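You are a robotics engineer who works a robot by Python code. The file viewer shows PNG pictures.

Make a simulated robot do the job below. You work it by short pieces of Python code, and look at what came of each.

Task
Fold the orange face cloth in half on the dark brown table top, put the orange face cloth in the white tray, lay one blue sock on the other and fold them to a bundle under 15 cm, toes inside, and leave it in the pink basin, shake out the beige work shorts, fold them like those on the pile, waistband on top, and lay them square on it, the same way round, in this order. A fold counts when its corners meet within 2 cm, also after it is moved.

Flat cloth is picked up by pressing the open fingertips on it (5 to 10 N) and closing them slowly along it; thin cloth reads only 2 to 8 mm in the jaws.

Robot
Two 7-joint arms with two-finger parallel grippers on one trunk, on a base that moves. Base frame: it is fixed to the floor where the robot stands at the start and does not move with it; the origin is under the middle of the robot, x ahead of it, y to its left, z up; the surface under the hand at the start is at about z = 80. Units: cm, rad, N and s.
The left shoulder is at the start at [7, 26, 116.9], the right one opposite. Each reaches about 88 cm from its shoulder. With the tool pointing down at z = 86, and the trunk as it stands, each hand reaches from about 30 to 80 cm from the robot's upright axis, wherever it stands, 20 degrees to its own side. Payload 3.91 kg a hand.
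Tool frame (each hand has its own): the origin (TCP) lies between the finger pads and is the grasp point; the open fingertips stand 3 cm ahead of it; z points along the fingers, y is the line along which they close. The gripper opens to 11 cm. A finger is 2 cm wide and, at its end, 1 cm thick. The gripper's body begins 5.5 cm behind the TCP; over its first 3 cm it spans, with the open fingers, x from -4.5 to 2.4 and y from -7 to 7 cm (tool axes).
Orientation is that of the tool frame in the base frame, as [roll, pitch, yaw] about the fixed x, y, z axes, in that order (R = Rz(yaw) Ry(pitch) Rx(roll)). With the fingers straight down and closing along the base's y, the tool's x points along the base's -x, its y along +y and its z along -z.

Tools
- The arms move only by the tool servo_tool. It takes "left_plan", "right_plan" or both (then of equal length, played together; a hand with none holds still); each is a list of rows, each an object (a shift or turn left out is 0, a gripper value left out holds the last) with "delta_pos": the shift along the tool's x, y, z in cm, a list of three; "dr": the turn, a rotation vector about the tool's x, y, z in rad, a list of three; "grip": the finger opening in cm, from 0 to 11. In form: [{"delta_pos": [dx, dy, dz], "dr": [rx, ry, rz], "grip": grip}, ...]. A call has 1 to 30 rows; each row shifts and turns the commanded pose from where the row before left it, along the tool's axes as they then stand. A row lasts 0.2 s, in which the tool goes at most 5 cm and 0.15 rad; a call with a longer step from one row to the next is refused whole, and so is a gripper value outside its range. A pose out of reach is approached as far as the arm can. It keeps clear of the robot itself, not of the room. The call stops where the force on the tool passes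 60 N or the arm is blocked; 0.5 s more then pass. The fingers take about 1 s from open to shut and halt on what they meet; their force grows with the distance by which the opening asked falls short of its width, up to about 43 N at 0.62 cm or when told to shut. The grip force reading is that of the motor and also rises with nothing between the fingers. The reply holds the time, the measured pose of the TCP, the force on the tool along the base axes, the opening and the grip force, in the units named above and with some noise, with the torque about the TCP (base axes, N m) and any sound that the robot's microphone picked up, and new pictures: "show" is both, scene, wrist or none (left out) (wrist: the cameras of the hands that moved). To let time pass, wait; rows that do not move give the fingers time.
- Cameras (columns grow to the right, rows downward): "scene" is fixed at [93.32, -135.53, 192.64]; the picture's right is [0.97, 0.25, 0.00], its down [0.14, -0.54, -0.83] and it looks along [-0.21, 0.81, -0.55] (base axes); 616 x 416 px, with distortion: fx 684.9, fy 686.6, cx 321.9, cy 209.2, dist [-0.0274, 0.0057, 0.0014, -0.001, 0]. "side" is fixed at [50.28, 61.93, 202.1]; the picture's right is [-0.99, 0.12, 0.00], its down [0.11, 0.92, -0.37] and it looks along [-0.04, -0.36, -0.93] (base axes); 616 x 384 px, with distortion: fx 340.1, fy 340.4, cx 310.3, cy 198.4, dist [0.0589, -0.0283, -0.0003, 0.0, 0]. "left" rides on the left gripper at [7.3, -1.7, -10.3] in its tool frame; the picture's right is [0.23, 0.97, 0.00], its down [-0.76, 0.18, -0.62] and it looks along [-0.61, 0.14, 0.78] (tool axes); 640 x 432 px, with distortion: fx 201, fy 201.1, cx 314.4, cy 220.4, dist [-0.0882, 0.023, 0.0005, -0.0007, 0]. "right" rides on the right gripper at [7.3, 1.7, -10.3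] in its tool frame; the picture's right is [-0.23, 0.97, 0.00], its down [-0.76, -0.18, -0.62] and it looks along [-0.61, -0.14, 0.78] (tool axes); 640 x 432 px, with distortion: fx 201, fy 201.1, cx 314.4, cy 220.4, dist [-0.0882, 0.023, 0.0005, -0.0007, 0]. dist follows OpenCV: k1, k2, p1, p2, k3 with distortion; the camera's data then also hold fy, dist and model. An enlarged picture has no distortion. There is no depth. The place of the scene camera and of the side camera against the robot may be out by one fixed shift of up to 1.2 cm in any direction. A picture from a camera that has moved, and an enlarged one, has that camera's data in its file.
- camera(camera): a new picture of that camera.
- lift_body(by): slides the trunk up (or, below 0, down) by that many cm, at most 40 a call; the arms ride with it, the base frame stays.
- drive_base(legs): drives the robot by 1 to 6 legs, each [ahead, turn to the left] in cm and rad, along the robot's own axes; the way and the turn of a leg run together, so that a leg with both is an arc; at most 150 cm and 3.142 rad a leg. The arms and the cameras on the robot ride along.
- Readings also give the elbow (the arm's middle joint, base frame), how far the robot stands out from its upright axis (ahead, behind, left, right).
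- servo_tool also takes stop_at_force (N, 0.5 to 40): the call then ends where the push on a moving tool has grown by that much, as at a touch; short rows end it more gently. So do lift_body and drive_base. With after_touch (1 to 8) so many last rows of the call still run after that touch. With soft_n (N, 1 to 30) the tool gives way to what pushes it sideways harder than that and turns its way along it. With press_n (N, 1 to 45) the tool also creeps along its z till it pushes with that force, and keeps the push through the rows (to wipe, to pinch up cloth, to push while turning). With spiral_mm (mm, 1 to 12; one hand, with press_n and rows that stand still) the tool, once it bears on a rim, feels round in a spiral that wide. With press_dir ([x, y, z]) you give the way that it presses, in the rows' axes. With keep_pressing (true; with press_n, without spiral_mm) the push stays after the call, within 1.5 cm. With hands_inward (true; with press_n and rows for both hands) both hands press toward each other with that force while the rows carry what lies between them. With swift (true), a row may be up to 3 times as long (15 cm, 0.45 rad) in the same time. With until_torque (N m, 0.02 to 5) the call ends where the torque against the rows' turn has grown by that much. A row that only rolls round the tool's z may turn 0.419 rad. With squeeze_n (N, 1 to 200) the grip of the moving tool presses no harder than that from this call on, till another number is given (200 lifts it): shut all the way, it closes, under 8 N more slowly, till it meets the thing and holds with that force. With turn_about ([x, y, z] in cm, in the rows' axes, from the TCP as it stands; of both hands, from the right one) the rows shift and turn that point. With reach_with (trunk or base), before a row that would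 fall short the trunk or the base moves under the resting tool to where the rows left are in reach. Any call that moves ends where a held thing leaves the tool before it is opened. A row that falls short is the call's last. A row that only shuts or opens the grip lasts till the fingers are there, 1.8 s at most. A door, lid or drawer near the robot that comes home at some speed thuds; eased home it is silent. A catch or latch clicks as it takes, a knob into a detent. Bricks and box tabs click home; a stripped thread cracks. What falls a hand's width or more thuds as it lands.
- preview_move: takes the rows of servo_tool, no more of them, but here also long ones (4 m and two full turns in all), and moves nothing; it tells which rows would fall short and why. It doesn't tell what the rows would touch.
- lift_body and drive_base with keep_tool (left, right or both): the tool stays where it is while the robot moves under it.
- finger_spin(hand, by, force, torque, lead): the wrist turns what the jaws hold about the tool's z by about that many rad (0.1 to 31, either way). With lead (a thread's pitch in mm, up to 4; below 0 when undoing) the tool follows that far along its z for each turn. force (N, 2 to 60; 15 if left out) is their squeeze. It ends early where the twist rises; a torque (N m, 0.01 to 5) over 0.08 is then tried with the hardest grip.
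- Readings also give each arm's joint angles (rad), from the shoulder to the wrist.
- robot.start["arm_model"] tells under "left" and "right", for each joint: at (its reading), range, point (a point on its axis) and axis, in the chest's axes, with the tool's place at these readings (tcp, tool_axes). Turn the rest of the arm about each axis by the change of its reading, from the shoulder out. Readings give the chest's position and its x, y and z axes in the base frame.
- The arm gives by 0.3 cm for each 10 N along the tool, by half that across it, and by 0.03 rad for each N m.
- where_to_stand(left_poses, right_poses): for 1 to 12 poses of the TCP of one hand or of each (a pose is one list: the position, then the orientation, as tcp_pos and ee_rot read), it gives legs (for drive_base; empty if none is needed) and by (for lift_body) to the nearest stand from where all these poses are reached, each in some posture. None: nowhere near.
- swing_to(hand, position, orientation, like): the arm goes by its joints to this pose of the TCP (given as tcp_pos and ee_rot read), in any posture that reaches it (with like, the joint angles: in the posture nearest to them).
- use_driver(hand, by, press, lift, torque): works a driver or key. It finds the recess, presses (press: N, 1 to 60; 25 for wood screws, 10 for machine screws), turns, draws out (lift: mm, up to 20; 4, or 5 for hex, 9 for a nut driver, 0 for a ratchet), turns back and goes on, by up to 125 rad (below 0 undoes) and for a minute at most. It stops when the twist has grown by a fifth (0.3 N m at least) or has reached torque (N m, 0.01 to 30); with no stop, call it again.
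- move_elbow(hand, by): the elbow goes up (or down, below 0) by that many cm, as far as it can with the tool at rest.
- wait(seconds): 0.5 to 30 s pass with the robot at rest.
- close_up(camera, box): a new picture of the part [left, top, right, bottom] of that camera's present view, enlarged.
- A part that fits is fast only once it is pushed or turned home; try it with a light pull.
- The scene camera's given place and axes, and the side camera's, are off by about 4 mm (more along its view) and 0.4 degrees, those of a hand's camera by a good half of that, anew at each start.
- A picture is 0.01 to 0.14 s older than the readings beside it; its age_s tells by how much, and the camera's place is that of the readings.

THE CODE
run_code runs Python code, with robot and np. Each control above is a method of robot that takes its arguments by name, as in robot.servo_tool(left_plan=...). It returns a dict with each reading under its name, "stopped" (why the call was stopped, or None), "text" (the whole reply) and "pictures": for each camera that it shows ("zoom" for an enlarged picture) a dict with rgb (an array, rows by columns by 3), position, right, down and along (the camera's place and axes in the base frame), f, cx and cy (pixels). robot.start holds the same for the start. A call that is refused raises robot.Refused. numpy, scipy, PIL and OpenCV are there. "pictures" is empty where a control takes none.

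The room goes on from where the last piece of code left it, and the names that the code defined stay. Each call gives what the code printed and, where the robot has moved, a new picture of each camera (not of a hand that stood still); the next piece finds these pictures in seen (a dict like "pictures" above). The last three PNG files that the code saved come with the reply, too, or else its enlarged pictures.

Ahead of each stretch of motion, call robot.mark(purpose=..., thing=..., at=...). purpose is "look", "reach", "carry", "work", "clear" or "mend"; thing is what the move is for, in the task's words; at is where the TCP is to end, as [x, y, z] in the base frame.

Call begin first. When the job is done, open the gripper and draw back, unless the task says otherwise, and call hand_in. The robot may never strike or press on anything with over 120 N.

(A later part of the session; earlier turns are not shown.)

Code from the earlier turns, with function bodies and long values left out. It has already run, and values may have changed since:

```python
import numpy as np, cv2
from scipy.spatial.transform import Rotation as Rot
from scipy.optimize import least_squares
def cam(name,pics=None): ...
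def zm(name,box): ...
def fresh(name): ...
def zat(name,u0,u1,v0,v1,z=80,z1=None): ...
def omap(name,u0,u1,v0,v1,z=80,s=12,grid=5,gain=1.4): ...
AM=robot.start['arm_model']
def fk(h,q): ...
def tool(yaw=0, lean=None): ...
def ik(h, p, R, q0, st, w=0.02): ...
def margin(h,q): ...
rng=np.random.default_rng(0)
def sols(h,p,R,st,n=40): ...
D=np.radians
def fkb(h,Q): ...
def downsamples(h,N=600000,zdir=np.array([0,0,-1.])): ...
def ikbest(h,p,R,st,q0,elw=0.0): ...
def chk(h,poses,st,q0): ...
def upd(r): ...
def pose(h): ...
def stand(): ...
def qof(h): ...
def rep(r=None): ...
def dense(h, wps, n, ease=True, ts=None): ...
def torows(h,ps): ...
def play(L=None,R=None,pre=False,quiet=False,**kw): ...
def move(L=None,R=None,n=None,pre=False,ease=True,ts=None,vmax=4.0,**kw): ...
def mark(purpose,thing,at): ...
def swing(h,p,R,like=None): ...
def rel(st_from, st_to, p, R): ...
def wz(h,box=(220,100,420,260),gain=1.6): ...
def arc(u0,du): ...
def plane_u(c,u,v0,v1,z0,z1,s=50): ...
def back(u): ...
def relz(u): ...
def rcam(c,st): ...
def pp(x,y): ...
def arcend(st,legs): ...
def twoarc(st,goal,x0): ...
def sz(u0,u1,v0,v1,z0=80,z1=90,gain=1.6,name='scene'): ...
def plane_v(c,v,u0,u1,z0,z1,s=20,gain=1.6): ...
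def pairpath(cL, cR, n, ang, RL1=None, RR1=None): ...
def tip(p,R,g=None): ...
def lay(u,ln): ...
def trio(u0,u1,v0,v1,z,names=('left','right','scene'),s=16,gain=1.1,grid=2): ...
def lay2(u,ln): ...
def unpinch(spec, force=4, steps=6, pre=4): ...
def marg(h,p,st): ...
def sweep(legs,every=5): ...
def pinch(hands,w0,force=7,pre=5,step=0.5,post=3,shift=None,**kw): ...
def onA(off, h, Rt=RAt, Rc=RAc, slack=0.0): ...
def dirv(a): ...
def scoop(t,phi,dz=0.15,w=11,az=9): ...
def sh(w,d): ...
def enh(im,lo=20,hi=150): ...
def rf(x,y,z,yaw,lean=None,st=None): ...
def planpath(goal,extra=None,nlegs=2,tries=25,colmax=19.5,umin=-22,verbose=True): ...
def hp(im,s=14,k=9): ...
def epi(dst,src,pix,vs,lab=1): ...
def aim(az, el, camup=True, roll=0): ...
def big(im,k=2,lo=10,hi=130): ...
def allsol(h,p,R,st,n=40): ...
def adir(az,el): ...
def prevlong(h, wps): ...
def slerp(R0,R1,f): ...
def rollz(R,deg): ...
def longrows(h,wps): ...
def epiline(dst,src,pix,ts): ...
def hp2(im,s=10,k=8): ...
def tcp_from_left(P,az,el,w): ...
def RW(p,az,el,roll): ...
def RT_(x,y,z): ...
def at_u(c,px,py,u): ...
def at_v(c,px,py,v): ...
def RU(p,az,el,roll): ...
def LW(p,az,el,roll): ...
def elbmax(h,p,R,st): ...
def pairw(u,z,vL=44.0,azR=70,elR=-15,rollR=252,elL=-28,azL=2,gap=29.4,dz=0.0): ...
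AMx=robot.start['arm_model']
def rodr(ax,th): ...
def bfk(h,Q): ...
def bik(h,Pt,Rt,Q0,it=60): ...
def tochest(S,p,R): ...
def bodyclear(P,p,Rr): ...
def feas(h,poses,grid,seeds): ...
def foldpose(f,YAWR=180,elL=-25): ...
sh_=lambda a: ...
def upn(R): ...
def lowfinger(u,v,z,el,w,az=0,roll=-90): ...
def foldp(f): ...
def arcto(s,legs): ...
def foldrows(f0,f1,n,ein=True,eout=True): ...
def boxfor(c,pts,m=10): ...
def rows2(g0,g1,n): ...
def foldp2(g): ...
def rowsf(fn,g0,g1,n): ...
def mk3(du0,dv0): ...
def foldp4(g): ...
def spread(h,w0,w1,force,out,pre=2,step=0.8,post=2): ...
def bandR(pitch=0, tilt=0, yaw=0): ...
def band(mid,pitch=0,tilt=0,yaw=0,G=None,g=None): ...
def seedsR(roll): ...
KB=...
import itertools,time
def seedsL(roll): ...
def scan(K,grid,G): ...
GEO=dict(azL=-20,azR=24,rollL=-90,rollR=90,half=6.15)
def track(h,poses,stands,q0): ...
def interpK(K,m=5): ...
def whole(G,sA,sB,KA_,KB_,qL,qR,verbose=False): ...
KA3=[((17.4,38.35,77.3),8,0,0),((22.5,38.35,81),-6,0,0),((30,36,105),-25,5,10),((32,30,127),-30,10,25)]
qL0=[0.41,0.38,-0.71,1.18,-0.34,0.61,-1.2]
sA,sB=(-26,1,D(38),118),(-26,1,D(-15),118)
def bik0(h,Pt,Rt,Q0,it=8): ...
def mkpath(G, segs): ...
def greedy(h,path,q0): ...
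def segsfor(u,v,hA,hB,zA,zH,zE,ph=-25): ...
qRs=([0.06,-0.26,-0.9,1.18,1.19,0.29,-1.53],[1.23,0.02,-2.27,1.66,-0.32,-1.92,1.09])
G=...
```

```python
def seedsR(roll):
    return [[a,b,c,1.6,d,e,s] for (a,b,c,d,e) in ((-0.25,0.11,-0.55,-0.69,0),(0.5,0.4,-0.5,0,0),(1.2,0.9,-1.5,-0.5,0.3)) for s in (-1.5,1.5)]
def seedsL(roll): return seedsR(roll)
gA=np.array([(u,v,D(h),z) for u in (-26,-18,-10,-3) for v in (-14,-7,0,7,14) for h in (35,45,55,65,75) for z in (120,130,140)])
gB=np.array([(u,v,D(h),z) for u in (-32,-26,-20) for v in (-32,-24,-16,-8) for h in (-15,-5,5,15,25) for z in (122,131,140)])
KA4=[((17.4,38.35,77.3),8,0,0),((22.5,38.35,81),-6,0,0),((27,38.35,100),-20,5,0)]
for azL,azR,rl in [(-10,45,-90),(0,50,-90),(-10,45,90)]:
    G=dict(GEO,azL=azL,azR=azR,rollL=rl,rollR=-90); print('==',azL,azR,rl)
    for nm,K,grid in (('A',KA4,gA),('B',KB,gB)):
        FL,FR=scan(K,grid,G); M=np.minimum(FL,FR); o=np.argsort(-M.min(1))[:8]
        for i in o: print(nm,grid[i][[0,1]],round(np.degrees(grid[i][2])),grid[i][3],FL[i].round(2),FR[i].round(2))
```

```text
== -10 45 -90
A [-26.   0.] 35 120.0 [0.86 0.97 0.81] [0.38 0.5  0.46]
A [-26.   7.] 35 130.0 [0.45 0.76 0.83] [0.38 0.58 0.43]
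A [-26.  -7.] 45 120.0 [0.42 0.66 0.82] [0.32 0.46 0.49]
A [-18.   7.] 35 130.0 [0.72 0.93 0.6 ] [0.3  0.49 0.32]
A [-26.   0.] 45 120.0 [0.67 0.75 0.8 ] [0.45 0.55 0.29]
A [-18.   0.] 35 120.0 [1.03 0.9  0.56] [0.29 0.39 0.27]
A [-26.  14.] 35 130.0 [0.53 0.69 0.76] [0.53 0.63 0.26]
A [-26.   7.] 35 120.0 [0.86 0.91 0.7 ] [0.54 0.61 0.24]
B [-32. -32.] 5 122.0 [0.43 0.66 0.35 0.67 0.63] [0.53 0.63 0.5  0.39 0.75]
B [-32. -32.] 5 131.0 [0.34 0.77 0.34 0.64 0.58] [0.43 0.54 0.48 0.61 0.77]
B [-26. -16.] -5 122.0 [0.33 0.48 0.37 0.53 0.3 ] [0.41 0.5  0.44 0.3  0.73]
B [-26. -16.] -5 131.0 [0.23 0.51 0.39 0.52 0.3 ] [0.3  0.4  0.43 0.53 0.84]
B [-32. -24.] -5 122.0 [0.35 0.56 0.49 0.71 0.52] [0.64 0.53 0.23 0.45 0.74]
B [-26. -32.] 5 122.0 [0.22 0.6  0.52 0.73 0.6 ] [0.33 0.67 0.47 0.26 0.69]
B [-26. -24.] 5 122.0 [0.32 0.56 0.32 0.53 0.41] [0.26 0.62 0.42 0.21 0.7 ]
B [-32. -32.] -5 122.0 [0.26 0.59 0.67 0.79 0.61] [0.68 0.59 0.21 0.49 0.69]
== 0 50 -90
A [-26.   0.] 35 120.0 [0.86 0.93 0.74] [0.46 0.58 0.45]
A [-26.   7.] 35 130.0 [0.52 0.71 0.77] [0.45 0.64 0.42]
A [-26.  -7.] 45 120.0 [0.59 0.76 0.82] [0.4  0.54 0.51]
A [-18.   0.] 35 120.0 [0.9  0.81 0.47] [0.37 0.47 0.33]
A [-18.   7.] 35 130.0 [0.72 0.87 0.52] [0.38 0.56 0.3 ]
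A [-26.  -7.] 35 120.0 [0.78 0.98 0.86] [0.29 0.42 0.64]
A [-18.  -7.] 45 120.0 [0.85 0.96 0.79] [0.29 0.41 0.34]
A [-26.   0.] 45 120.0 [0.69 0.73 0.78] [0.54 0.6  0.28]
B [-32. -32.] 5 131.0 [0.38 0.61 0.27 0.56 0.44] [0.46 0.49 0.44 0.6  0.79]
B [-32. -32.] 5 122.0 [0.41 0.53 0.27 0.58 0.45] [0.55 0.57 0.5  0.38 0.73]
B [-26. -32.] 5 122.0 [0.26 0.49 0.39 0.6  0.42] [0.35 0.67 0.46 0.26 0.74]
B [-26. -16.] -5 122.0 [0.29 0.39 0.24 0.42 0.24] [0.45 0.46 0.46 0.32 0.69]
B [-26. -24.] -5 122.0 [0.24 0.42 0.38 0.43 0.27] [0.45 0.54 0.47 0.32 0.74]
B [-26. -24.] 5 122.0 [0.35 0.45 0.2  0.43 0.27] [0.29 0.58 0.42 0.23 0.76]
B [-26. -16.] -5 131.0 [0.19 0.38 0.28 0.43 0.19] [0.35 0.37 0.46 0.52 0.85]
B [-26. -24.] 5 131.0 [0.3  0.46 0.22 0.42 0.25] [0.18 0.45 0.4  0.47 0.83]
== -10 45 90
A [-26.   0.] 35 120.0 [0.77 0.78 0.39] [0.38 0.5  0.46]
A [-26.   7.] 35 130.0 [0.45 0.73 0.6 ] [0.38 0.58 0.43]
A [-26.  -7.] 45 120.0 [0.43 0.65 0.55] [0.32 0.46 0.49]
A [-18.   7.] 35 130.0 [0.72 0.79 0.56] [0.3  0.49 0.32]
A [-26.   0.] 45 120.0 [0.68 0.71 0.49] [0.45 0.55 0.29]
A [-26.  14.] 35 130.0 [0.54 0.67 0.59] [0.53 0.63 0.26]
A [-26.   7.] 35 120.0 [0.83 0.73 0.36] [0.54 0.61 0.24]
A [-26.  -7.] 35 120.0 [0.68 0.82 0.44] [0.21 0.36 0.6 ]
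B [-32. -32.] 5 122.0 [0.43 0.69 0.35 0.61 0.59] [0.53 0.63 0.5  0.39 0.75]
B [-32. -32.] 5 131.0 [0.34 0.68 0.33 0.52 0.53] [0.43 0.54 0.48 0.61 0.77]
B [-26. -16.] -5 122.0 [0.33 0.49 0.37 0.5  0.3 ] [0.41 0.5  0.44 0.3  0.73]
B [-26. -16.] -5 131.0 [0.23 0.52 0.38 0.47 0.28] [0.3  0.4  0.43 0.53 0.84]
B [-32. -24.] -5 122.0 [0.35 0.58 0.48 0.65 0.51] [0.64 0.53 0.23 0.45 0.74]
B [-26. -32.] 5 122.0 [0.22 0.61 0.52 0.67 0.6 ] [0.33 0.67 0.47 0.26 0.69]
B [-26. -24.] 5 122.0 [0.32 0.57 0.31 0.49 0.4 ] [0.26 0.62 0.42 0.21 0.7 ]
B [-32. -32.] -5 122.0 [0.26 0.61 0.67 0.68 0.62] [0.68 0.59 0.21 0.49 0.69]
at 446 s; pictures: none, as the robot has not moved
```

```python
def segs2(sA,sB,ph=-25):
    return [(((17.4,38.35,77.3),8,0,0),sA),(((22.5,38.35,81),-6,0,0),sA),(((27,38.35,100),-20,3,0),sA),(((30,32,127),ph,10,15),sA),
            (((28,-25,127),ph,10,0),sB),(((42,-28,118),ph-5,8,-5),sB),(((52,-32,106),ph-8,0,0),sB),(((40,-32,95),ph,0,0),sB),(((30.7,-32,84.5),-14,0,0),sB)]
def initsols(h,p_,R_,n=60):
    rg=np.array(AMx[h]['range']); Q0=rng.uniform(rg[:,0],rg[:,1],(n,7))
    Q,err,mg,P,p,Rr=bik(h,np.tile(p_,(n,1)),np.tile(R_,(n,1,1)),Q0,80)
    u=[]
    for i in np.argsort(-mg):
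        if err[i]<0.1 and mg[i]>0.02 and all(np.abs(Q[i]-x).max()>0.5 for x in u): u.append(Q[i])
    return u
for azL,azR,rl in [(-10,45,90),(-8,52,90),(-10,45,-90)]:
  for sA,sB in [((-26,-8,D(43),120),(-26,-8,D(-10),120)),((-24,-8,D(42),122),(-24,-8,D(-12),122)),((-22,-8,D(46),122),(-26,-10,D(-8),122))]:
    G=dict(GEO,azL=azL,azR=azR,rollL=rl,rollR=-90); PL,PR=mkpath(G,segs2(sA,sB))
    print(azL,azR,rl,np.round(sA,2),np.round(sB,2))
    for h,P_ in (('left',PL),('right',PR)):
        for q in initsols(h,*P_[0]):
            o=greedy(h,P_,q); print('  ',h[0],q,sh_([m for _,m in o]),'%.2f'%min(m for _,m in o))
```

```text
-10 45 90 [-26.    -8.     0.75 120.  ] [-26.    -8.    -0.17 120.  ]
   l [ 0.7   0.36 -1.15  0.94  0.08  0.56  2.38] ##########++.....+...+#############+ -1.00
   l [ 0.58  0.23 -0.52  0.86 -0.58  0.49  1.8 ] ##########++.....+...+#############+ -1.00
   l [ 1.11 -0.2   2.16  0.66  0.99 -1.4  -1.77] ##++++++............................ -1.00
   l [ 0.8  -0.26  1.72  0.53 -1.12 -1.2   0.32] ++++++#####+.....+...+#############+ -1.00
   l [ 0.96  0.22 -2.34  0.57  1.09  0.17 -2.88] +++++############################### 0.06
   l [ 1.09 -0.37  2.04  0.91  0.38 -1.59 -1.16] ##++++++............................ -1.00
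   r [ 0.27 -0.04 -1.03  1.27  0.96 -0.09  1.78] ########+.......+++++++++++.+....... -1.00
   r [ 1.18 -0.2  -2.43  1.27 -0.95 -1.75 -1.38] #########.......+++++++++++.+....... -1.00
-10 45 90 [-24.    -8.     0.73 122.  ] [-24.    -8.    -0.21 122.  ]
   l [ 0.61  0.39 -1.03  0.95 -0.01  0.6   2.28] ##########+......+...+#############. -1.00
   l [ 0.53  0.26 -0.5   0.87 -0.59  0.53  1.78] ##########+......+...+#############. -1.00
   l [ 0.57  0.11  0.05  0.62 -1.06  0.27  1.28] ##########+......+...+#############. -1.00
   l [ 1.06 -0.17  2.12  0.66  1.01 -1.47 -1.8 ] ##+++++++........................... -1.00
   l [ 0.9   0.25 -2.33  0.54  1.14  0.18 -2.89] ++++++##########################++## 0.00
   l [ 1.03 -0.36  2.12  0.95 -0.13 -1.65 -0.75] +.............+#++...+#############. -1.00
   r [ 0.36 -0.06 -1.3   1.11  1.14 -0.18  1.97] ########+.............+++++.+....... -1.00
   r [ 0.1  -0.21 -0.69  1.24  0.66  0.16  1.55] ########+.............+++++.+....... -1.00
   r [ 1.13 -0.27 -2.48  1.19 -0.89 -1.73 -1.4 ] +########.......+++.+++++++.+....... -1.00
-10 45 90 [-22.   -8.    0.8 122. ] [-26.   -10.    -0.14 122.  ]
   l [ 0.65  0.35 -1.11  0.93  0.02  0.62  2.31] ##########+.........+##############+ -1.00
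   l [ 0.56  0.2  -0.42  0.78 -0.75  0.5   1.64] ##########+.........+##############+ -1.00
   l [ 1.05 -0.19  2.11  0.61  1.03 -1.43 -1.82] ##++++++............................ -1.00
   l [ 0.89  0.2  -2.32  0.5   1.13  0.24 -2.87] #+++++############################## 0.02
   r [ 0.17 -0.1  -0.96  1.25  0.97  0.03  1.72] #######+.........++++++++++.+....... -1.00
   r [ 1.1  -0.17 -2.37  1.28 -0.86 -1.85 -1.5 ] ########+...............+++#++++.... -1.00
-8 52 90 [-26.    -8.     0.75 120.  ] [-26.    -8.    -0.17 120.  ]
   l [ 0.65  0.35 -1.02  0.98 -0.01  0.52  2.28] ##########++....++...+############## -1.00
   l [ 0.55  0.19 -0.4   0.88 -0.64  0.42  1.72] ##########++....++...+############## -1.00
   l [ 1.12 -0.22  2.19  0.71  1.   -1.4  -1.8 ] ##+++++............................. -1.00
   l [ 0.98  0.24 -2.37  0.64  1.09  0.09 -2.92] +++++############################### 0.04
   r [ 0.34  0.09 -1.19  1.32  0.95 -0.17  1.91] ############++...........+####+..... -1.00
   r [ 0.09 -0.11 -0.61  1.41  0.46  0.05  1.54] ############++...........+####+..... -1.00
-8 52 90 [-24.    -8.     0.73 122.  ] [-24.    -8.    -0.21 122.  ]
   l [ 0.57  0.37 -0.94  0.98 -0.06  0.55  2.21] ##########+.....++...+#############+ -1.00
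   l [ 0.5   0.23 -0.4   0.89 -0.63  0.46  1.72] ##########+.....++...+#############+ -1.00
   l [ 1.07 -0.19  2.15  0.71  1.02 -1.47 -1.83] ##++++++............................ -1.00
   l [ 0.93  0.27 -2.36  0.62  1.13  0.1  -2.92] ++++++#########################+..## -1.00
   l [ 1.07 -0.36  2.1   0.97  0.29 -1.64 -1.13] ##++++++............................ -1.00
   r [ 0.3   0.02 -1.17  1.24  0.93 -0.09  1.91] #############+...........++###+..... -1.00
-8 52 90 [-22.   -8.    0.8 122. ] [-26.   -10.    -0.14 122.  ]
   l [ 0.61  0.35 -1.01  0.96 -0.05  0.58  2.22] ##########+......+...+#############+ -1.00
   l [ 0.53  0.23 -0.51  0.88 -0.59  0.5   1.76] ##########+......+...+#############+ -1.00
   l [ 1.06 -0.21  2.14  0.66  1.05 -1.43 -1.85] ##+++++............................. -1.00
   l [ 0.72 -0.22  1.59  0.47 -1.22 -1.08  0.41] +++++#####+......+...+#############+ -1.00
   l [ 0.92  0.22 -2.36  0.59  1.13  0.15 -2.92] ++++++############################## 0.01
   r [ 0.21  0.03 -1.07  1.32  0.93 -0.05  1.81] ########.......++++...+++.+......... -1.00
   r [ 1.13 -0.19 -2.47  1.29 -1.05 -1.83 -1.25] ++#######................+####+..... -1.00
-10 45 -90 [-26.    -8.     0.75 120.  ] [-26.    -8.    -0.17 120.  ]
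   l [ 0.69  0.36 -1.12  0.94  0.05  0.57 -0.79] #################################### 0.22
   l [ 0.59  0.25 -0.6   0.88 -0.5   0.51 -1.26] #################################### 0.20
   l [ 0.85  0.35 -1.69  0.85  0.62  0.48 -0.29] #################################### 0.22
   l [ 0.62  0.07  0.06  0.61 -1.05  0.21 -1.86] #################################### 0.19
   l [ 1.11 -0.2   2.16  0.66  0.99 -1.4   1.37] ##++++++............................ -1.00
   l [ 0.72 -0.14  1.27  0.38 -1.22 -0.79 -2.58] .################################### -0.02
   r [ 0.28 -0.04 -1.06  1.26  0.98 -0.1   1.8 ] ########+.......+++++++++++.+....... -1.00
   r [ 1.18 -0.2  -2.43  1.27 -0.94 -1.75 -1.38] #########.......+++++++++++.+....... -1.00
-10 45 -90 [-24.    -8.     0.73 122.  ] [-24.    -8.    -0.21 122.  ]
   l [ 0.61  0.38 -0.99  0.95 -0.05  0.6  -0.9 ] ################################++## 0.00
   l [ 0.76  0.4  -1.54  0.89  0.52  0.54 -0.42] ################################++## 0.00
   l [ 0.53  0.27 -0.5   0.87 -0.58  0.53 -1.35] ################################++## 0.00
   l [ 1.06 -0.16  2.13  0.65  1.02 -1.46  1.33] ##+++++++........................... -1.00
   l [ 1.05 -0.32  2.03  0.91  0.45 -1.63  1.91] ##+++++++........................... -1.00
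   r [ 0.31 -0.07 -1.19  1.13  1.07 -0.1   1.9 ] ########+.............+++++.+....... -1.00
   r [ 1.13 -0.27 -2.48  1.19 -0.89 -1.73 -1.4 ] +########.......+++.+++++++.+....... -1.00
-10 45 -90 [-22.   -8.    0.8 122. ] [-26.   -10.    -0.14 122.  ]
   l [ 0.63  0.34 -1.02  0.93 -0.08  0.62 -0.92] #################################### 0.21
   l [ 0.75  0.36 -1.5   0.88  0.43  0.59 -0.48] #################################### 0.21
   l [ 0.56  0.24 -0.56  0.84 -0.6   0.55 -1.36] #################################### 0.21
   l [ 0.88  0.26 -2.08  0.65  0.98  0.38  0.05] #################################### 0.21
   l [ 1.05 -0.19  2.11  0.6   1.03 -1.42  1.32] ##++++++............................ -1.00
   r [ 0.17 -0.09 -0.97  1.25  0.98  0.02  1.73] #######+.........++++++++++.+....... -1.00
   r [ 1.1  -0.17 -2.39  1.29 -0.8  -1.85 -1.54] ########+...............+++#++++.... -1.00
at 446 s; pictures: none, as the robot has not moved
```

```python
def particles(h,path,Q0,N=400,noise=0.18):
    rg=np.array(AMx[h]['range']); Q=np.array(Q0)[rng.integers(0,len(Q0),N)]+rng.normal(0,0.3,(N,7)); best=np.full(N,9.); H=[]
    for j,(p_,R_) in enumerate(path):
        Qp=Q.copy()
        Q,m=bik0(h,np.tile(p_,(N,1)),np.tile(R_,(N,1,1)),np.clip(Q+rng.normal(0,noise,(N,7)),rg[:,0],rg[:,1]),25 if j==0 else 9)
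        if j: m=np.where(np.abs(Q-Qp).max(1)>0.55,-1,m)
        best=np.minimum(best,m)
        if best.max()<0: return -1,j,None
        ok=np.where(best>=0)[0]
        # keep the best of each posture bin
        key=np.round(Q[ok][:,[2,4,5]]/[0.15,0.4,0.6]).astype(int); d={}
        for i,k in zip(ok,map(tuple,key)):
            if k not in d or best[i]+0.01*m[i]>best[d[k]]+0.01*m[d[k]]: d[k]=i
        keep=np.array(list(d.values())); idx=np.r_[keep,keep[rng.integers(0,len(keep),max(0,N-len(keep)))]][:N]
        H.append((Q.copy(),m.copy(),idx)); Q=Q[idx]; best=best[idx]
    k=best.argmax(); tr=[]
    for Qh,mh,idx in H[::-1]:
        k=idx[k]; tr.append((Qh[k],mh[k]))
    return best.max(),len(path),tr[::-1]
res={}
for azR,rr in [(24,90),(35,90),(45,-90),(45,90),(55,-90)]:
  for nm,(sA,sB) in enumerate([((-26,-8,D(43),120),(-26,-8,D(-10),120)),((-26,-8,D(43),112),(-26,-8,D(-10),128)),((-26,0,D(38),114),(-26,0,D(-16),124))]):
    G=dict(GEO,azL=-12,azR=azR,rollL=-90,rollR=rr); PL,PR=mkpath(G,segs2(sA,sB))
    b,j,tr=particles('right',PR,initsols('right',*PR[0])); res[azR,rr,nm]=tr
    print(azR,rr,nm,'%.2f'%b,j,len(PR), '' if tr is None else [tr[i][0].round(1).tolist() for i in (0,len(tr)//4,len(tr)//2,-1)])
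```

```text
24 90 0 -1.00 12 36 
24 90 1 -1.00 4 36 
24 90 2 -1.00 5 36 
35 90 0 -1.00 14 36 
35 90 1 -1.00 12 36 
35 90 2 -1.00 6 36 
45 -90 0 -1.00 35 36 
45 -90 1 -1.00 8 36 
45 -90 2 -1.00 7 36 
45 90 0 0.04 36 36 [[1.1, -0.2, -2.4, 1.2, -1.2, -1.8, 2.0], [1.8, 0.4, -1.6, 2.0, -1.4, -1.0, 1.6], [1.6, 0.7, -0.6, 2.0, -1.4, -0.1, 0.6], [0.7, 0.9, -1.1, 1.5, -0.1, 0.3, -0.5]]
45 90 1 -1.00 13 36 
45 90 2 -1.00 12 36 
55 -90 0 -1.00 14 36 
55 -90 1 -1.00 27 36 
55 -90 2 -1.00 11 36
at 446 s; pictures: none, as the robot has not moved
```

```python
NAMES=['u','v','hA','hB','zA','zB','azL','azR','u1','v1','p1','y1','u2','v2','p2','y2','pB0','pB1','pB2','pB3']
LO=np.array([-34,-14,22,-28,108,112,-25,20,22,25,-40,0,22,10,-50,0,-50,-55,-60,-50],float)
HI=np.array([-16,14,55,0,142,142,5,55,42,42,-5,35,45,42,-8,55,-8,-10,-15,-15],float)
def keysof(x):
    d=dict(zip(NAMES,x)); sA=(d['u'],d['v'],D(d['hA']),d['zA']); sB=(d['u'],d['v'],D(d['hB']),d['zB']); sH=(d['u'],d['v'],D(d['hA']),d['zB'])
    return d,[(((17.4,38.35,77.3),8,0,0),sA),(((22.5,38.35,81),-6,0,0),sA),(((d['u1'],d['v1'],100),d['p1'],3,d['y1']),sA),(((d['u2'],d['v2'],128),d['p2'],10,d['y2']),sH),
            (((28,-25,127),d['pB0'],10,0),sB),(((42,-28,118),d['pB1'],8,-5),sB),(((52,-32,106),d['pB2'],0,0),sB),(((40,-32,95),d['pB3'],0,0),sB),(((30.7,-32,84.5),-14,0,0),sB)]
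NS=[2,6,8,6,4,4,4,4]
def evalX(X,rollR,q0R,q0L=qL0,full=False):
    N=len(X); KP=np.zeros((2,N,9,3)); KR=np.zeros((2,N,9,3,3))
    for n,x in enumerate(X):
        d,segs=keysof(x); G=dict(GEO,azL=d['azL'],azR=d['azR'],rollL=-90,rollR=rollR)
        for j,(k,s) in enumerate(segs):
            w=band(*k,G=G)
            for i in (0,1):
                a,b,_=tochest(np.array([s]),w[i][0],w[i][1]); KP[i,n,j]=a[0]; KR[i,n,j]=b[0]
    out=[];QQ=[]
    for i,(h,q0) in enumerate((('left',q0L),('right',q0R))):
        Q=np.tile(np.array(q0,float),(N,1)); Q,err,mg,P,p,Rr=bik(h,KP[i,:,0],KR[i,:,0],Q,60); M=[np.where(err<0.2,mg,-0.02*err)]; Qs=[Q]
        for j,ns in enumerate(NS):
            rv=Rot.from_matrix(KR[i,:,j].transpose(0,2,1)@KR[i,:,j+1]).as_rotvec()
            for t in np.arange(1,ns+1)/ns:
                Qp=Q; Q,err,mg,P,p,Rr=bik(h,KP[i,:,j]*(1-t)+KP[i,:,j+1]*t,KR[i,:,j]@Rot.from_rotvec(t*rv).as_matrix(),Q,11)
                m=np.where(err<0.2,mg,-0.02*np.minimum(err,20)); m=np.minimum(m,0.1*(bodyclear(P,p,Rr)-2)); m=np.minimum(m,0.9-np.abs(Q-Qp).max(1)); M.append(m); Qs.append(Q)
        out.append(np.array(M).T); QQ.append(np.array(Qs))
    if full: return out,QQ
    M=np.hstack(out); return M.min(1)+0.15*np.minimum(M,0.3).mean(1)
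def cem(rollR,q0R,gens=9,N=160):
    mu=(LO+HI)/2; sg=(HI-LO)/3.2; best=(-9,None)
    for g in range(gens):
        X=np.clip(mu+sg*rng.normal(size=(N,len(mu))),LO,HI); s=evalX(X,rollR,q0R); o=np.argsort(-s)[:N//8]
        if s[o[0]]>best[0]: best=(s[o[0]],X[o[0]])
        mu=X[o].mean(0); sg=0.75*X[o].std(0)+0.25*sg
    return best
t0=time.time(); BEST={}
for nm,rr,q in [('low90',90,[0.2,0.1,-0.8,1.3,0,0.5,-0.6]),('low-90',-90,[0.2,0.1,-0.8,1.3,0,0.5,2.4]),('up90',90,[1.1,-0.2,-2.4,1.2,-0.8,-1.8,1.6])]:
    BEST[nm]=(rr,q,*cem(rr,q)); print(nm,'%.2f'%BEST[nm][2],dict(zip(NAMES,BEST[nm][3].round(0))),time.time()-t0)
```

```text
low90 0.30 {'u': np.float64(-21.0), 'v': np.float64(-8.0), 'hA': np.float64(33.0), 'hB': np.float64(-10.0), 'zA': np.float64(108.0), 'zB': np.float64(116.0), 'azL': np.float64(-25.0), 'azR': np.float64(50.0), 'u1': np.float64(24.0), 'v1': np.float64(33.0), 'p1': np.float64(-20.0), 'y1': np.float64(31.0), 'u2': np.float64(31.0), 'v2': np.float64(24.0), 'p2': np.float64(-34.0), 'y2': np.float64(22.0), 'pB0': np.float64(-38.0), 'pB1': np.float64(-45.0), 'pB2': np.float64(-18.0), 'pB3': np.float64(-24.0)} 10.790366888046265
low-90 -0.01 {'u': np.float64(-23.0), 'v': np.float64(-7.0), 'hA': np.float64(38.0), 'hB': np.float64(-12.0), 'zA': np.float64(120.0), 'zB': np.float64(142.0), 'azL': np.float64(-21.0), 'azR': np.float64(49.0), 'u1': np.float64(40.0), 'v1': np.float64(30.0), 'p1': np.float64(-21.0), 'y1': np.float64(3.0), 'u2': np.float64(36.0), 'v2': np.float64(29.0), 'p2': np.float64(-25.0), 'y2': np.float64(38.0), 'pB0': np.float64(-8.0), 'pB1': np.float64(-17.0), 'pB2': np.float64(-21.0), 'pB3': np.float64(-46.0)} 21.703471660614014
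up90 0.24 {'u': np.float64(-30.0), 'v': np.float64(-11.0), 'hA': np.float64(40.0), 'hB': np.float64(-10.0), 'zA': np.float64(108.0), 'zB': np.float64(121.0), 'azL': np.float64(-15.0), 'azR': np.float64(38.0), 'u1': np.float64(30.0), 'v1': np.float64(28.0), 'p1': np.float64(-29.0), 'y1': np.float64(17.0), 'u2': np.float64(24.0), 'v2': np.float64(19.0), 'p2': np.float64(-38.0), 'y2': np.float64(21.0), 'pB0': np.float64(-33.0), 'pB1': np.float64(-28.0), 'pB2': np.float64(-15.0), 'pB3': np.float64(-20.0)} 32.61586046218872
at 446 s; pictures: none, as the robot has not moved
```

```python
for nm in ('low90','up90'):
    rr,q,s,x=BEST[nm]; M,QQ=evalX(x[None],rr,q,full=True); print(nm)
    for j in list(range(0,39,2)):
        print(j,'L',QQ[0][j,0].round(1),'%.2f'%M[0][0,j],' R',QQ[1][j,0].round(1),'%.2f'%M[1][0,j])
```

```text
low90
0 L [ 0.4  0.7 -0.5  1.4 -0.4  0.7 -1. ] 1.06  R [ 0.3 -0.1 -1.2  1.5  0.9 -0.2 -1.7] 0.27
2 L [ 0.6  0.7 -0.6  1.5 -0.6  0.4 -0.7] 0.76  R [ 0.4 -0.1 -1.1  1.7  0.8 -0.5 -1.6] 0.29
4 L [ 0.6  0.8 -0.5  1.8 -0.5 -0.1 -0.5] 0.68  R [ 0.5  0.  -1.   1.9  0.5 -0.9 -1.4] 0.44
6 L [ 0.7  0.8 -0.5  2.1 -0.7 -0.5 -0.1] 0.42  R [ 0.7  0.2 -0.7  2.  -0.5 -1.  -0.5] 0.30
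8 L [ 1.   0.8 -0.7  2.3 -1.1 -0.8  0.5] 0.25  R [ 1.   0.3 -0.6  2.  -1.1 -0.7  0.2] 0.38
10 L [ 1.3  0.7 -0.9  2.2 -1.2 -0.7  0.8] 0.31  R [ 1.3  0.4 -0.7  2.  -1.2 -0.6  0.5] 0.27
12 L [ 1.6  0.7 -1.   2.1 -1.2 -0.5  0.9] 0.31  R [ 1.5  0.5 -0.9  2.  -1.2 -0.5  0.8] 0.26
14 L [ 1.8  0.6 -1.1  1.9 -1.1 -0.3  1. ] 0.33  R [ 1.8  0.6 -1.   1.9 -1.2 -0.3  0.9] 0.26
16 L [ 1.9  0.5 -1.2  1.8 -1.1 -0.2  1. ] 0.37  R [ 2.   0.6 -1.2  1.8 -1.2 -0.1  1. ] 0.27
18 L [ 2.1  0.5 -1.3  1.9 -1.2 -0.3  1.4] 0.31  R [ 2.1  0.7 -1.2  1.8 -1.1  0.1  0.9] 0.37
20 L [ 2.3  0.4 -1.5  2.  -1.2 -0.3  1.7] 0.27  R [ 2.1  0.8 -1.3  1.9 -1.   0.3  0.9] 0.44
22 L [ 2.5  0.2 -1.6  2.1 -1.2 -0.2  2.1] 0.27  R [ 2.1  0.9 -1.3  1.9 -1.   0.4  0.8] 0.48
24 L [ 2.3  0.3 -1.7  1.9 -1.  -0.3  1.8] 0.47  R [ 2.   0.8 -1.4  1.7 -0.9  0.4  0.7] 0.54
26 L [ 2.2  0.3 -1.8  1.7 -0.8 -0.2  1.5] 0.63  R [ 1.9  0.7 -1.5  1.5 -0.9  0.4  0.6] 0.60
28 L [ 2.   0.2 -1.9  1.6 -0.8 -0.5  1.4] 0.56  R [ 1.7  0.7 -1.5  1.4 -0.5  0.4  0.3] 0.74
30 L [ 1.9  0.  -2.   1.5 -0.6 -0.8  1.1] 0.45  R [ 1.5  0.7 -1.5  1.1 -0.2  0.6  0. ] 0.73
32 L [ 1.8  0.1 -1.9  1.7 -0.7 -1.   1.2] 0.46  R [ 1.4  0.8 -1.5  1.4 -0.2  0.5  0. ] 0.78
34 L [ 1.6  0.  -1.8  1.8 -1.  -1.2  1.4] 0.44  R [ 1.3  0.9 -1.5  1.6 -0.2  0.4  0. ] 0.81
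36 L [ 1.4 -0.  -1.9  1.8 -1.  -1.5  1.4] 0.39  R [ 1.1  1.  -1.5  1.7  0.   0.4 -0.1] 0.81
38 L [ 1.3 -0.1 -2.   1.8 -0.9 -1.7  1.4] 0.30  R [ 0.9  1.  -1.6  1.7  0.2  0.4 -0.3] 0.80
up90
0 L [ 0.7  0.4 -0.7  1.  -0.4  0.6 -1. ] 0.67  R [ 1.3 -0.2 -2.2  1.3 -0.8 -1.8  1.3] 0.20
2 L [ 0.9  0.4 -0.8  1.1 -0.5  0.3 -0.9] 0.72  R [ 1.4 -0.  -2.1  1.5 -0.7 -1.6  1.3] 0.37
4 L [ 0.9  0.4 -0.7  1.3 -0.6 -0.1 -0.6] 0.71  R [ 1.6  0.2 -2.   1.8 -0.8 -1.4  1.3] 0.56
6 L [ 1.1  0.3 -0.7  1.4 -0.8 -0.4 -0.3] 0.71  R [ 1.8  0.4 -2.   1.9 -0.7 -1.1  1.2] 0.55
8 L [ 1.3  0.2 -0.8  1.4 -1.  -0.6  0. ] 0.46  R [ 2.   0.6 -1.9  2.  -0.6 -0.7  1.1] 0.56
10 L [ 1.4  0.2 -0.8  1.5 -1.2 -0.6  0.3] 0.31  R [ 2.1  0.6 -1.9  2.  -0.8 -0.6  1.2] 0.49
12 L [ 1.5  0.2 -0.9  1.6 -1.2 -0.6  0.6] 0.23  R [ 2.2  0.7 -1.8  2.1 -0.9 -0.4  1.3] 0.45
14 L [ 1.7  0.2 -1.   1.6 -1.2 -0.4  0.8] 0.22  R [ 2.3  0.7 -1.8  2.1 -1.  -0.3  1.4] 0.44
16 L [ 1.9  0.3 -1.2  1.7 -1.2 -0.3  1. ] 0.25  R [ 2.4  0.7 -1.8  2.1 -1.1 -0.1  1.4] 0.41
18 L [ 2.   0.3 -1.4  1.8 -1.2 -0.4  1.4] 0.26  R [ 2.4  0.7 -1.8  2.  -0.9 -0.1  1.2] 0.49
20 L [ 2.2  0.3 -1.6  1.9 -1.2 -0.4  1.7] 0.25  R [ 2.3  0.7 -1.8  2.  -0.8 -0.   1. ] 0.54
22 L [ 2.4  0.2 -1.8  2.  -1.2 -0.4  2. ] 0.24  R [ 2.2  0.7 -1.7  1.9 -0.7  0.1  0.8] 0.61
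24 L [ 2.2  0.2 -1.9  1.9 -1.  -0.5  1.7] 0.46  R [ 2.1  0.7 -1.8  1.7 -0.6  0.   0.7] 0.76
26 L [ 2.1  0.2 -2.   1.6 -0.8 -0.6  1.4] 0.58  R [ 1.9  0.6 -1.8  1.5 -0.5 -0.   0.5] 0.77
28 L [ 1.9  0.1 -2.   1.4 -0.6 -0.7  1.2] 0.50  R [ 1.7  0.6 -1.8  1.3 -0.2  0.1  0.3] 0.76
30 L [ 1.7 -0.  -2.1  1.1 -0.4 -0.8  1. ] 0.37  R [ 1.5  0.4 -1.8  0.9  0.   0.4  0.2] 0.54
32 L [ 1.6  0.  -2.   1.3 -0.5 -1.   1. ] 0.42  R [ 1.4  0.6 -1.8  1.2  0.1  0.2  0.1] 0.76
34 L [ 1.5  0.  -2.   1.5 -0.5 -1.2  1. ] 0.44  R [ 1.3  0.7 -1.8  1.4  0.1  0.1  0. ] 0.78
36 L [ 1.4 -0.  -2.1  1.5 -0.4 -1.4  1. ] 0.39  R [ 1.2  0.8 -1.8  1.5  0.3  0.1 -0.1] 0.77
38 L [ 1.4 -0.1 -2.3  1.5 -0.3 -1.5  1.1] 0.29  R [ 1.   0.8 -1.8  1.5  0.4  0.1 -0.2] 0.76
at 446 s; pictures: none, as the robot has not moved
```

```python
def keysof(x):
    d=dict(zip(NAMES,x)); d['zB']=d['zA']; sA=(d['u'],d['v'],D(d['hA']),d['zA']); sB=(d['u'],d['v'],D(d['hB']),d['zB'])
    return d,[(((17.4,38.35,77.3),8,0,0),sA),(((22.5,38.35,81),-6,0,0),sA),(((d['u1'],d['v1'],100),d['p1'],3,d['y1']),sA),(((d['u2'],d['v2'],128),d['p2'],10,d['y2']),sA),
            (((28,-25,127),d['pB0'],10,0),sB),(((42,-28,118),d['pB1'],8,-5),sB),(((52,-32,106),d['pB2'],0,0),sB),(((40,-32,95),d['pB3'],0,0),sB),(((30.7,-32,84.5),-24,0,0),sB)]
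LO=np.array([-32,-14,26,-22,106,112,-25,39.5,22,30,-35,0,24,18,-45,0,-45,-50,-50,-45],float)
HI=np.array([-18,4,48,-2,124,113,-12,40.5,38,40,-10,20,42,40,-20,30,-25,-25,-25,-25],float)
qlow=[0.2,0.1,-0.8,1.3,0,0.5,-0.6]; qup=[1.1,-0.2,-2.4,1.2,-0.8,-1.8,1.6]
def cem2(gens=12,N=160):
    mu=(LO+HI)/2; sg=(HI-LO)/3.2; best=(-9,None)
    for g in range(gens):
        X=np.clip(mu+sg*rng.normal(size=(N,len(mu))),LO,HI); s1=evalX(X,90,qlow); s2=evalX(X,90,qup); s=np.minimum(s1,s2)+0.5*np.maximum(s1,s2); o=np.argsort(-s)[:N//8]
        if s[o[0]]>best[0]: best=(s[o[0]],X[o[0]],s1[o[0]],s2[o[0]])
        mu=X[o].mean(0); sg=0.75*X[o].std(0)+0.25*sg
    return best
for k in range(2):
    b=cem2(); print(np.round([b[0],b[2],b[3]],2),{n:round(float(v)) for n,v in zip(NAMES,b[1])})
    for q in (qlow,qup):
        M,QQ=evalX(b[1][None],90,q,full=True); print(' L',M[0][0].round(1).tolist(),'\n R',M[1][0].round(1).tolist())
```

```text
[0.13 0.12 0.08] {'u': -31, 'v': -9, 'hA': 33, 'hB': -8, 'zA': 111, 'zB': 112, 'azL': -21, 'azR': 40, 'u1': 36, 'v1': 32, 'p1': -25, 'y1': 20, 'u2': 33, 'v2': 24, 'p2': -21, 'y2': 30, 'pB0': -35, 'pB1': -32, 'pB2': -26, 'pB3': -25}
 L [0.6, 0.7, 0.7, 0.7, 0.7, 0.7, 0.8, 0.7, 0.7, 0.6, 0.6, 0.5, 0.5, 0.4, 0.3, 0.3, 0.3, 0.2, 0.1, 0.1, 0.1, 0.2, 0.2, 0.3, 0.5, 0.6, 0.6, 0.5, 0.5, 0.4, 0.3, 0.4, 0.4, 0.4, 0.4, 0.4, 0.4, 0.4, 0.4] 
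 R [0.2, 0.2, 0.3, 0.3, 0.4, 0.5, 0.5, 0.5, 0.4, 0.3, 0.2, 0.1, 0.1, 0.1, 0.1, 0.2, 0.2, 0.2, 0.2, 0.2, 0.2, 0.3, 0.3, 0.4, 0.5, 0.5, 0.6, 0.7, 0.7, 0.5, 0.3, 0.6, 0.7, 0.7, 0.8, 0.8, 0.8, 0.8, 0.8]
 L [0.6, 0.7, 0.7, 0.7, 0.7, 0.7, 0.8, 0.7, 0.7, 0.6, 0.6, 0.5, 0.5, 0.4, 0.3, 0.3, 0.3, 0.2, 0.1, 0.1, 0.1, 0.2, 0.2, 0.3, 0.5, 0.6, 0.6, 0.5, 0.5, 0.4, 0.3, 0.4, 0.4, 0.4, 0.4, 0.4, 0.4, 0.4, 0.4] 
 R [0.0, 0.1, 0.2, 0.2, 0.1, 0.1, 0.2, 0.3, 0.4, 0.4, 0.5, 0.5, 0.6, 0.6, 0.6, 0.7, 0.6, 0.6, 0.6, 0.6, 0.6, 0.6, 0.6, 0.7, 0.7, 0.8, 0.7, 0.7, 0.7, 0.6, 0.3, 0.6, 0.7, 0.7, 0.8, 0.8, 0.8, 0.8, 0.8]
[0.13 0.12 0.07] {'u': -29, 'v': -9, 'hA': 32, 'hB': -9, 'zA': 110, 'zB': 113, 'azL': -19, 'azR': 40, 'u1': 34, 'v1': 33, 'p1': -17, 'y1': 20, 'u2': 33, 'v2': 20, 'p2': -22, 'y2': 28, 'pB0': -42, 'pB1': -48, 'pB2': -31, 'pB3': -36}
 L [0.8, 0.7, 0.8, 0.7, 0.7, 0.7, 0.8, 0.8, 0.8, 0.7, 0.6, 0.5, 0.4, 0.3, 0.2, 0.2, 0.1, 0.1, 0.1, 0.1, 0.2, 0.2, 0.2, 0.3, 0.4, 0.5, 0.5, 0.5, 0.4, 0.4, 0.3, 0.3, 0.4, 0.4, 0.4, 0.4, 0.3, 0.3, 0.2] 
 R [0.2, 0.2, 0.2, 0.3, 0.4, 0.5, 0.5, 0.5, 0.5, 0.4, 0.2, 0.1, 0.1, 0.1, 0.2, 0.2, 0.2, 0.2, 0.2, 0.2, 0.3, 0.3, 0.3, 0.4, 0.4, 0.5, 0.5, 0.6, 0.6, 0.5, 0.3, 0.6, 0.7, 0.7, 0.8, 0.8, 0.8, 0.8, 0.7]
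 L [0.8, 0.7, 0.8, 0.7, 0.7, 0.7, 0.8, 0.8, 0.8, 0.7, 0.6, 0.5, 0.4, 0.3, 0.2, 0.2, 0.1, 0.1, 0.1, 0.1, 0.2, 0.2, 0.2, 0.3, 0.4, 0.5, 0.5, 0.5, 0.4, 0.4, 0.3, 0.3, 0.4, 0.4, 0.4, 0.4, 0.3, 0.3, 0.2] 
 R [0.0, 0.1, 0.2, 0.2, 0.1, 0.0, 0.1, 0.2, 0.3, 0.4, 0.5, 0.5, 0.6, 0.6, 0.6, 0.6, 0.6, 0.6, 0.6, 0.5, 0.5, 0.5, 0.5, 0.6, 0.6, 0.7, 0.6, 0.7, 0.6, 0.5, 0.3, 0.6, 0.7, 0.7, 0.8, 0.8, 0.8, 0.8, 0.7]
at 446 s; pictures: none, as the robot has not moved
```

```python
print(np.round(AM['right']['axis'],2))
GEO=dict(azL=-20,azR=40,rollL=-90,rollR=90,half=6.15)
SA=(-27,-5,D(35),111)
st=stand()
def solve2(goal,a1):
    f=lambda x:(np.array(arcto(st,[[a1,x[0]],[x[1],x[2]]]))-np.array(goal[:3]))*[1,1,40]
    o=least_squares(f,[-0.4,-35,-0.2]); return [[a1,float(o.x[0])],[float(o.x[1]),float(o.x[2])]],o.cost
for a1 in (-8,-14,-20): print(solve2(SA,a1))
LEGS=solve2(SA,-20)[0]
HL=lowfinger(14.5,47.0,77,2,6,az=-14,roll=-90)
HR=tip(np.array([53,46,97]),tool(D(185),(0.0,0.15)),8)
tr=arcend(st,LEGS)
def chest(p,R,s): a,b,_=tochest(np.array([s]),p,R); return a[0],b[0]
sts=[(*st[:3],z) for z in np.linspace(st[3],111,7)]+[(*t,111) for t in tr[::3]]+[(*tr[-1],111)]
o=greedy('left',[chest(HL[0],HL[1],s) for s in sts],[-0.25,0.11,-0.55,1.48,-0.69,0,-1.8]); print(sh_([m for _,m in o]),[o[i][0].round(1) for i in (0,6,12,-1)])
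o=greedy('right',[chest(HR[0],HR[1],s) for s in sts[:7]],qof('right')); print(sh_([m for _,m in o]),o[-1][0])
pR=rel(sts[6],sts[-1],HR[0],HR[1]); print('right after drive',pR[0])
tg=lowfinger(15.5,28,74.5,8,7,az=40,roll=90); print(tg[0])
P0=pR[0]; P1=np.array([12,2,97.]); 
path=[chest((1-t)**2*P0+2*t*(1-t)*P1+t*t*tg[0],slerp(pR[1],tg[1],t),sts[-1]) for t in np.linspace(0,1,20)]
o2=greedy('right',path,o[-1][0]); print(sh_([m for _,m in o2]),[o2[i][0].round(1) for i in (0,7,14,-1)])
```

```text
[[ 0.   -1.   -0.  ]
 [ 0.84  0.   -0.54]
 [ 0.53  0.2   0.83]
 [-0.7   0.65  0.29]
 [ 0.57  0.27  0.77]
 [-0.43  0.9   0.  ]
 [ 0.    0.   -1.  ]]
([[-8, -0.5487455137947322], [-34.63110990069488, -0.1293843472958535]], np.float64(5.361933390396572e-19))
([[-14, -0.6416173236132469], [-28.913866961922075, -0.03651253747733883]], np.float64(8.134733654639074e-27))
([[-20, -0.7338770095958034], [-23.196355944989183, 0.05574714850521761]], np.float64(1.2953346783446216e-21))
###################### [array([ 0.2,  0.3, -1. ,  1. , -0.7,  0.8, -1.8]), array([-0. ,  0.5, -0.7,  2.2, -0.7,  0.1, -1.1]), array([-0.3,  0.8, -0.4,  2.2, -0.2,  0.2, -1.1]), array([ 0.4,  0.6, -0.5,  1.5, -0.4,  0.3, -0.9])]
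##+++++ [ 2.67  1.2  -2.25  2.46 -1.44  0.4   0.81]
right after drive [ 24.95 -18.34  99.97]
[12.85 25.78 77.55]
+................... [array([ 2.7,  1.2, -2.3,  2.5, -1.4,  0.4,  0.8]), array([ 2.5,  0.4, -2.4,  2.5, -1.1, -0.8,  2. ]), array([ 1.4,  0.3, -2.1,  2.4, -0.3, -2. ,  0.7]), array([ 1.2, -0.2, -2.4,  1.6, -0.5, -2. ,  1.3])]
at 446 s; pictures: none, as the robot has not moved
```

```python
LEGS=solve2(SA,-16)[0]; print(LEGS); tr=arcend(st,LEGS)
sts=[(*st[:3],z) for z in np.linspace(st[3],111,7)]+[(*t,111) for t in tr[::3]]+[(*tr[-1],111)]
HR=tip(np.array([55,50,90]),tool(D(185),(0.05,0.3)),8)
o=greedy('right',[chest(HR[0],HR[1],s) for s in sts[:7]],qof('right')); print(sh_([m for _,m in o]),o[-1][0]); qs=o[-1][0]
pR=rel(sts[6],sts[-1],HR[0],HR[1]); print('right after drive',pR[0])
def world(h,q,s):
    p,R,P,_=fk(h,q); Rs=Rot.from_euler('z',s[2]).as_matrix(); o=np.array([s[0],s[1],s[3]])
    return Rs@p+o,Rs@R,P@Rs.T+o
for zt in (74.5,84,90):
    tg=lowfinger(13,25,zt,4,7,az=40,roll=90); c_=chest(tg[0],tg[1],sts[-1]); S=initsols('right',*c_); print(zt,[s.round(2) for s in S])
    q1=[s for s in S if s[5]>-1.3][0]
    for t in np.linspace(0,1,9):
        p,R_,P=world('right',qs*(1-t)+q1*t,sts[-1]); print('   tip',p+3*R_[:,2],'wrist',P[4],'el',P[3])
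```

```text
[[-16, -0.6724383326456548], [-27.0080359027381, -0.005691528444930927]]
#####++ [ 2.15  1.31 -1.91  2.45 -1.44 -0.    0.76]
right after drive [ 28.63 -16.73  92.86]
74.5 [array([-0.  , -0.06, -1.04,  1.75,  0.95, -0.04, -1.78])]
   tip [ 29.3  -16.13  90.  ] wrist [ 22.66 -22.06 118.39] el [ 23.22 -45.41 116.89]
   tip [25.44 -4.61 87.5 ] wrist [ 24.76 -16.03 114.97] el [ 27.27 -39.29 115.9 ]
   tip [18.54  6.61 85.66] wrist [ 25.3   -9.97 109.42] el [ 30.16 -32.77 111.53]
   tip [10.38 16.4  86.05] wrist [ 23.77  -4.54 102.42] el [ 30.78 -26.78 104.42]
   tip [ 3.95 24.14 88.96] wrist [19.99 -0.19 94.91] el [ 28.41 -22.03  95.71]
   tip [ 1.89 29.57 92.52] wrist [14.18  2.88 87.86] el [ 22.8  -18.87  86.9 ]
   tip [ 4.75 32.18 93.35] wrist [ 6.83  4.74 82.04] el [ 14.25 -17.32  79.49]
   tip [ 9.98 30.96 88.54] wrist [-1.42  5.62 77.92] el [  3.58 -17.03  74.73]
   tip [12.81 24.84 77.99] wrist [-9.94  5.82 75.64] el [ -8.03 -17.4   73.38]
84 [array([ 0.15, -0.08, -1.19,  2.  ,  1.18, -0.26, -2.03])]
   tip [ 29.3  -16.13  90.  ] wrist [ 22.66 -22.06 118.39] el [ 23.22 -45.41 116.89]
   tip [24.81 -4.03 87.84] wrist [ 24.   -16.12 115.02] el [ 27.23 -39.28 116.19]
   tip [16.94  7.26 86.81] wrist [ 23.85 -10.26 109.83] el [ 30.17 -32.67 112.32]
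   tip [ 7.89 16.58 88.55] wrist [ 21.75  -5.04 103.52] el [ 31.04 -26.41 105.79]
   tip [ 0.98 23.49 93.2 ] wrist [17.62 -0.83 97.  ] el [ 29.17 -21.18  97.62]
   tip [-0.97 28.04 98.65] wrist [11.7   2.26 91.19] el [ 24.28 -17.37  89.1 ]
   tip [  2.53  30.18 101.22] wrist [ 4.59  4.35 86.82] el [ 16.58 -15.07  81.61]
   tip [ 8.8  29.37 97.65] wrist [-2.97  5.71 84.31] el [  6.73 -14.04  76.33]
   tip [12.81 24.84 87.49] wrist [-10.2    6.7   83.64] el [ -4.25 -13.81  74.05]
90 [array([ 0.09, -0.22, -1.07,  2.15,  1.08, -0.34, -2.28])]
   tip [ 29.3  -16.13  90.  ] wrist [ 22.66 -22.06 118.39] el [ 23.22 -45.41 116.89]
   tip [24.26 -3.74 87.89] wrist [ 23.45 -15.64 115.14] el [ 27.52 -38.67 116.29]
   tip [14.96  7.64 86.95] wrist [ 22.59  -9.41 110.08] el [ 30.52 -31.35 112.12]
   tip [ 4.07 16.58 89.47] wrist [ 19.71  -4.02 104.08] el [ 31.1  -24.46 105.05]
   tip [-4.19 22.78 95.87] wrist [14.88  0.17 98.22] el [ 28.5  -18.78  96.34]
   tip [ -6.18  26.72 103.58] wrist [ 8.6   3.12 93.46] el [ 22.55 -14.73  87.57]
   tip [ -1.28  28.73 107.92] wrist [ 1.69  5.08 90.42] el [ 13.66 -12.33  80.31]
   tip [  7.1   28.39 104.75] wrist [-4.95  6.38 89.22] el [  2.78 -11.22  75.85]
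   tip [12.81 24.84 93.49] wrist [-10.56   7.4   89.52] el [ -8.79 -10.8   74.9 ]
at 446 s; pictures: none, as the robot has not moved
```

```python
LO=np.array([-32,-12,24,-24,119,112,-25,39.5,22,26,-40,0,22,12,-50,0,-50,-55,-50,-45],float)
HI=np.array([-16,8,48,-2,124,113,-12,44,40,40,-10,35,42,40,-15,50,-20,-22,-20,-24],float)
for k in range(3):
    s,x=cem(90,qlow,gens=12); print(round(s,2),{n:round(float(v)) for n,v in zip(NAMES,x)})
    M,QQ=evalX(x[None],90,qlow,full=True); print(' L',M[0][0].round(1).tolist(),'\n R',M[1][0].round(1).tolist()); print(QQ[1][[0,4,8,12,16],0].round(1))
    BEST[k]=(s,x)
```

```text
0.3 {'u': -23, 'v': -3, 'hA': 36, 'hB': -14, 'zA': 120, 'zB': 113, 'azL': -25, 'azR': 44, 'u1': 27, 'v1': 30, 'p1': -26, 'y1': 24, 'u2': 33, 'v2': 26, 'p2': -36, 'y2': 29, 'pB0': -46, 'pB1': -52, 'pB2': -27, 'pB3': -29}
 L [0.6, 0.7, 0.7, 0.7, 0.7, 0.7, 0.7, 0.6, 0.5, 0.5, 0.4, 0.3, 0.3, 0.3, 0.3, 0.3, 0.3, 0.3, 0.3, 0.3, 0.3, 0.3, 0.3, 0.4, 0.5, 0.6, 0.6, 0.6, 0.5, 0.4, 0.4, 0.4, 0.4, 0.4, 0.4, 0.4, 0.3, 0.3, 0.3] 
 R [0.3, 0.3, 0.4, 0.4, 0.5, 0.5, 0.4, 0.3, 0.3, 0.3, 0.3, 0.3, 0.3, 0.3, 0.3, 0.3, 0.3, 0.3, 0.3, 0.4, 0.4, 0.4, 0.4, 0.5, 0.5, 0.5, 0.6, 0.7, 0.8, 0.7, 0.5, 0.7, 0.7, 0.8, 0.8, 0.8, 0.8, 0.8, 0.8]
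[[ 0.1 -0.1 -1.   1.2  0.9  0.2 -1.5]
 [ 0.2  0.1 -0.9  1.9  0.6 -0.6 -1.5]
 [ 0.7  0.6 -0.8  2.2 -0.7 -0.9  0.2]
 [ 1.4  0.7 -1.   2.2 -1.2 -0.5  0.9]
 [ 2.   0.8 -1.2  1.8 -1.2 -0.   0.9]]
0.31 {'u': -26, 'v': -2, 'hA': 35, 'hB': -12, 'zA': 120, 'zB': 113, 'azL': -25, 'azR': 43, 'u1': 24, 'v1': 28, 'p1': -31, 'y1': 27, 'u2': 29, 'v2': 27, 'p2': -31, 'y2': 27, 'pB0': -42, 'pB1': -37, 'pB2': -22, 'pB3': -26}
 L [0.6, 0.7, 0.7, 0.6, 0.6, 0.7, 0.6, 0.5, 0.4, 0.3, 0.3, 0.3, 0.3, 0.3, 0.3, 0.3, 0.4, 0.3, 0.3, 0.3, 0.3, 0.3, 0.3, 0.4, 0.5, 0.6, 0.6, 0.5, 0.5, 0.4, 0.4, 0.4, 0.4, 0.4, 0.4, 0.4, 0.4, 0.3, 0.3] 
 R [0.3, 0.3, 0.4, 0.5, 0.6, 0.5, 0.4, 0.3, 0.3, 0.3, 0.3, 0.3, 0.3, 0.3, 0.3, 0.3, 0.3, 0.3, 0.4, 0.4, 0.4, 0.4, 0.4, 0.5, 0.6, 0.6, 0.7, 0.8, 0.8, 0.6, 0.3, 0.6, 0.7, 0.8, 0.8, 0.8, 0.8, 0.8, 0.8]
[[ 0.1 -0.1 -1.   1.2  0.9  0.2 -1.5]
 [ 0.2  0.2 -0.9  1.9  0.6 -0.7 -1.4]
 [ 0.8  0.6 -0.7  2.2 -0.9 -0.7  0.3]
 [ 1.5  0.7 -1.   2.2 -1.2 -0.5  0.9]
 [ 2.   0.7 -1.2  1.9 -1.2 -0.1  0.9]]
0.31 {'u': -24, 'v': -2, 'hA': 32, 'hB': -13, 'zA': 119, 'zB': 113, 'azL': -24, 'azR': 44, 'u1': 25, 'v1': 31, 'p1': -27, 'y1': 24, 'u2': 32, 'v2': 27, 'p2': -35, 'y2': 28, 'pB0': -46, 'pB1': -32, 'pB2': -27, 'pB3': -33}
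 L [0.8, 0.7, 0.7, 0.7, 0.7, 0.7, 0.5, 0.4, 0.4, 0.4, 0.3, 0.3, 0.3, 0.3, 0.3, 0.3, 0.3, 0.3, 0.3, 0.3, 0.3, 0.3, 0.3, 0.4, 0.5, 0.6, 0.6, 0.5, 0.5, 0.4, 0.4, 0.4, 0.4, 0.4, 0.4, 0.4, 0.3, 0.3, 0.3] 
 R [0.3, 0.3, 0.3, 0.4, 0.5, 0.5, 0.4, 0.3, 0.4, 0.3, 0.3, 0.3, 0.3, 0.3, 0.3, 0.3, 0.3, 0.3, 0.3, 0.4, 0.4, 0.4, 0.4, 0.5, 0.6, 0.7, 0.8, 0.8, 0.8, 0.7, 0.4, 0.6, 0.7, 0.8, 0.8, 0.8, 0.8, 0.8, 0.8]
[[ 0.1 -0.1 -1.   1.2  0.9  0.2 -1.5]
 [ 0.3  0.1 -0.9  1.9  0.6 -0.6 -1.4]
 [ 0.8  0.5 -0.7  2.2 -0.9 -0.9  0.2]
 [ 1.5  0.6 -1.   2.1 -1.2 -0.5  0.8]
 [ 2.   0.6 -1.2  1.8 -1.2 -0.   0.8]]
at 446 s; pictures: none, as the robot has not moved
```

```python
GEO=dict(azL=-24,azR=43,rollL=-90,rollR=90,half=5.65)
SA=(-25,-2,D(34),120)
p,R_=pose('left'); up=upn(R_)
Lr=[(p+up*1.3*s,R_,0.3+2.9*s) for s in (0.4,0.8,1)]
p1=p+up*1.3
Lr+=[(p1+np.array([-d,0,0]),R_,3.2) for d in (0.7,2.0,3.6,5.2)]
p2=Lr[-1][0]; HL=lowfinger(13.5,48.0,76.5,3,6.5,az=-20,roll=-90); n=23
for k in range(1,n+1):
    s=k/n; s2=min(1,s*1.0); e=1-(1-s)**2
    Rk=rollz(aim(-20*s,-14+17*s,True),-270+180*s)
    Lr.append((np.array([p2[0]+(HL[0][0]-p2[0])*(1-(1-s)**4),p2[1]+(HL[0][1]-p2[1])*s,p2[2]+(HL[0][2]-p2[2])*s]),Rk,3.2+3.3*s))
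pr,Rr_=pose('right'); HR=tip(np.array([55,49,91]),tool(D(186),(0.05,0.3)),7)
Rw=dense('right',[(pr+np.array([0,0,3.0]),Rr_,11),HR],8,True,None); Rw+= [Rw[-1]]*(len(Lr)-len(Rw))
r=play(Lr,Rw,pre=True)
```

```text
every row is in reach
{'left_plan': (np.float64(1.6), np.float64(0.141), 30), 'right_plan': (np.float64(1.65), np.float64(0.045), 30)}
at 446 s; pictures: scene, side
```

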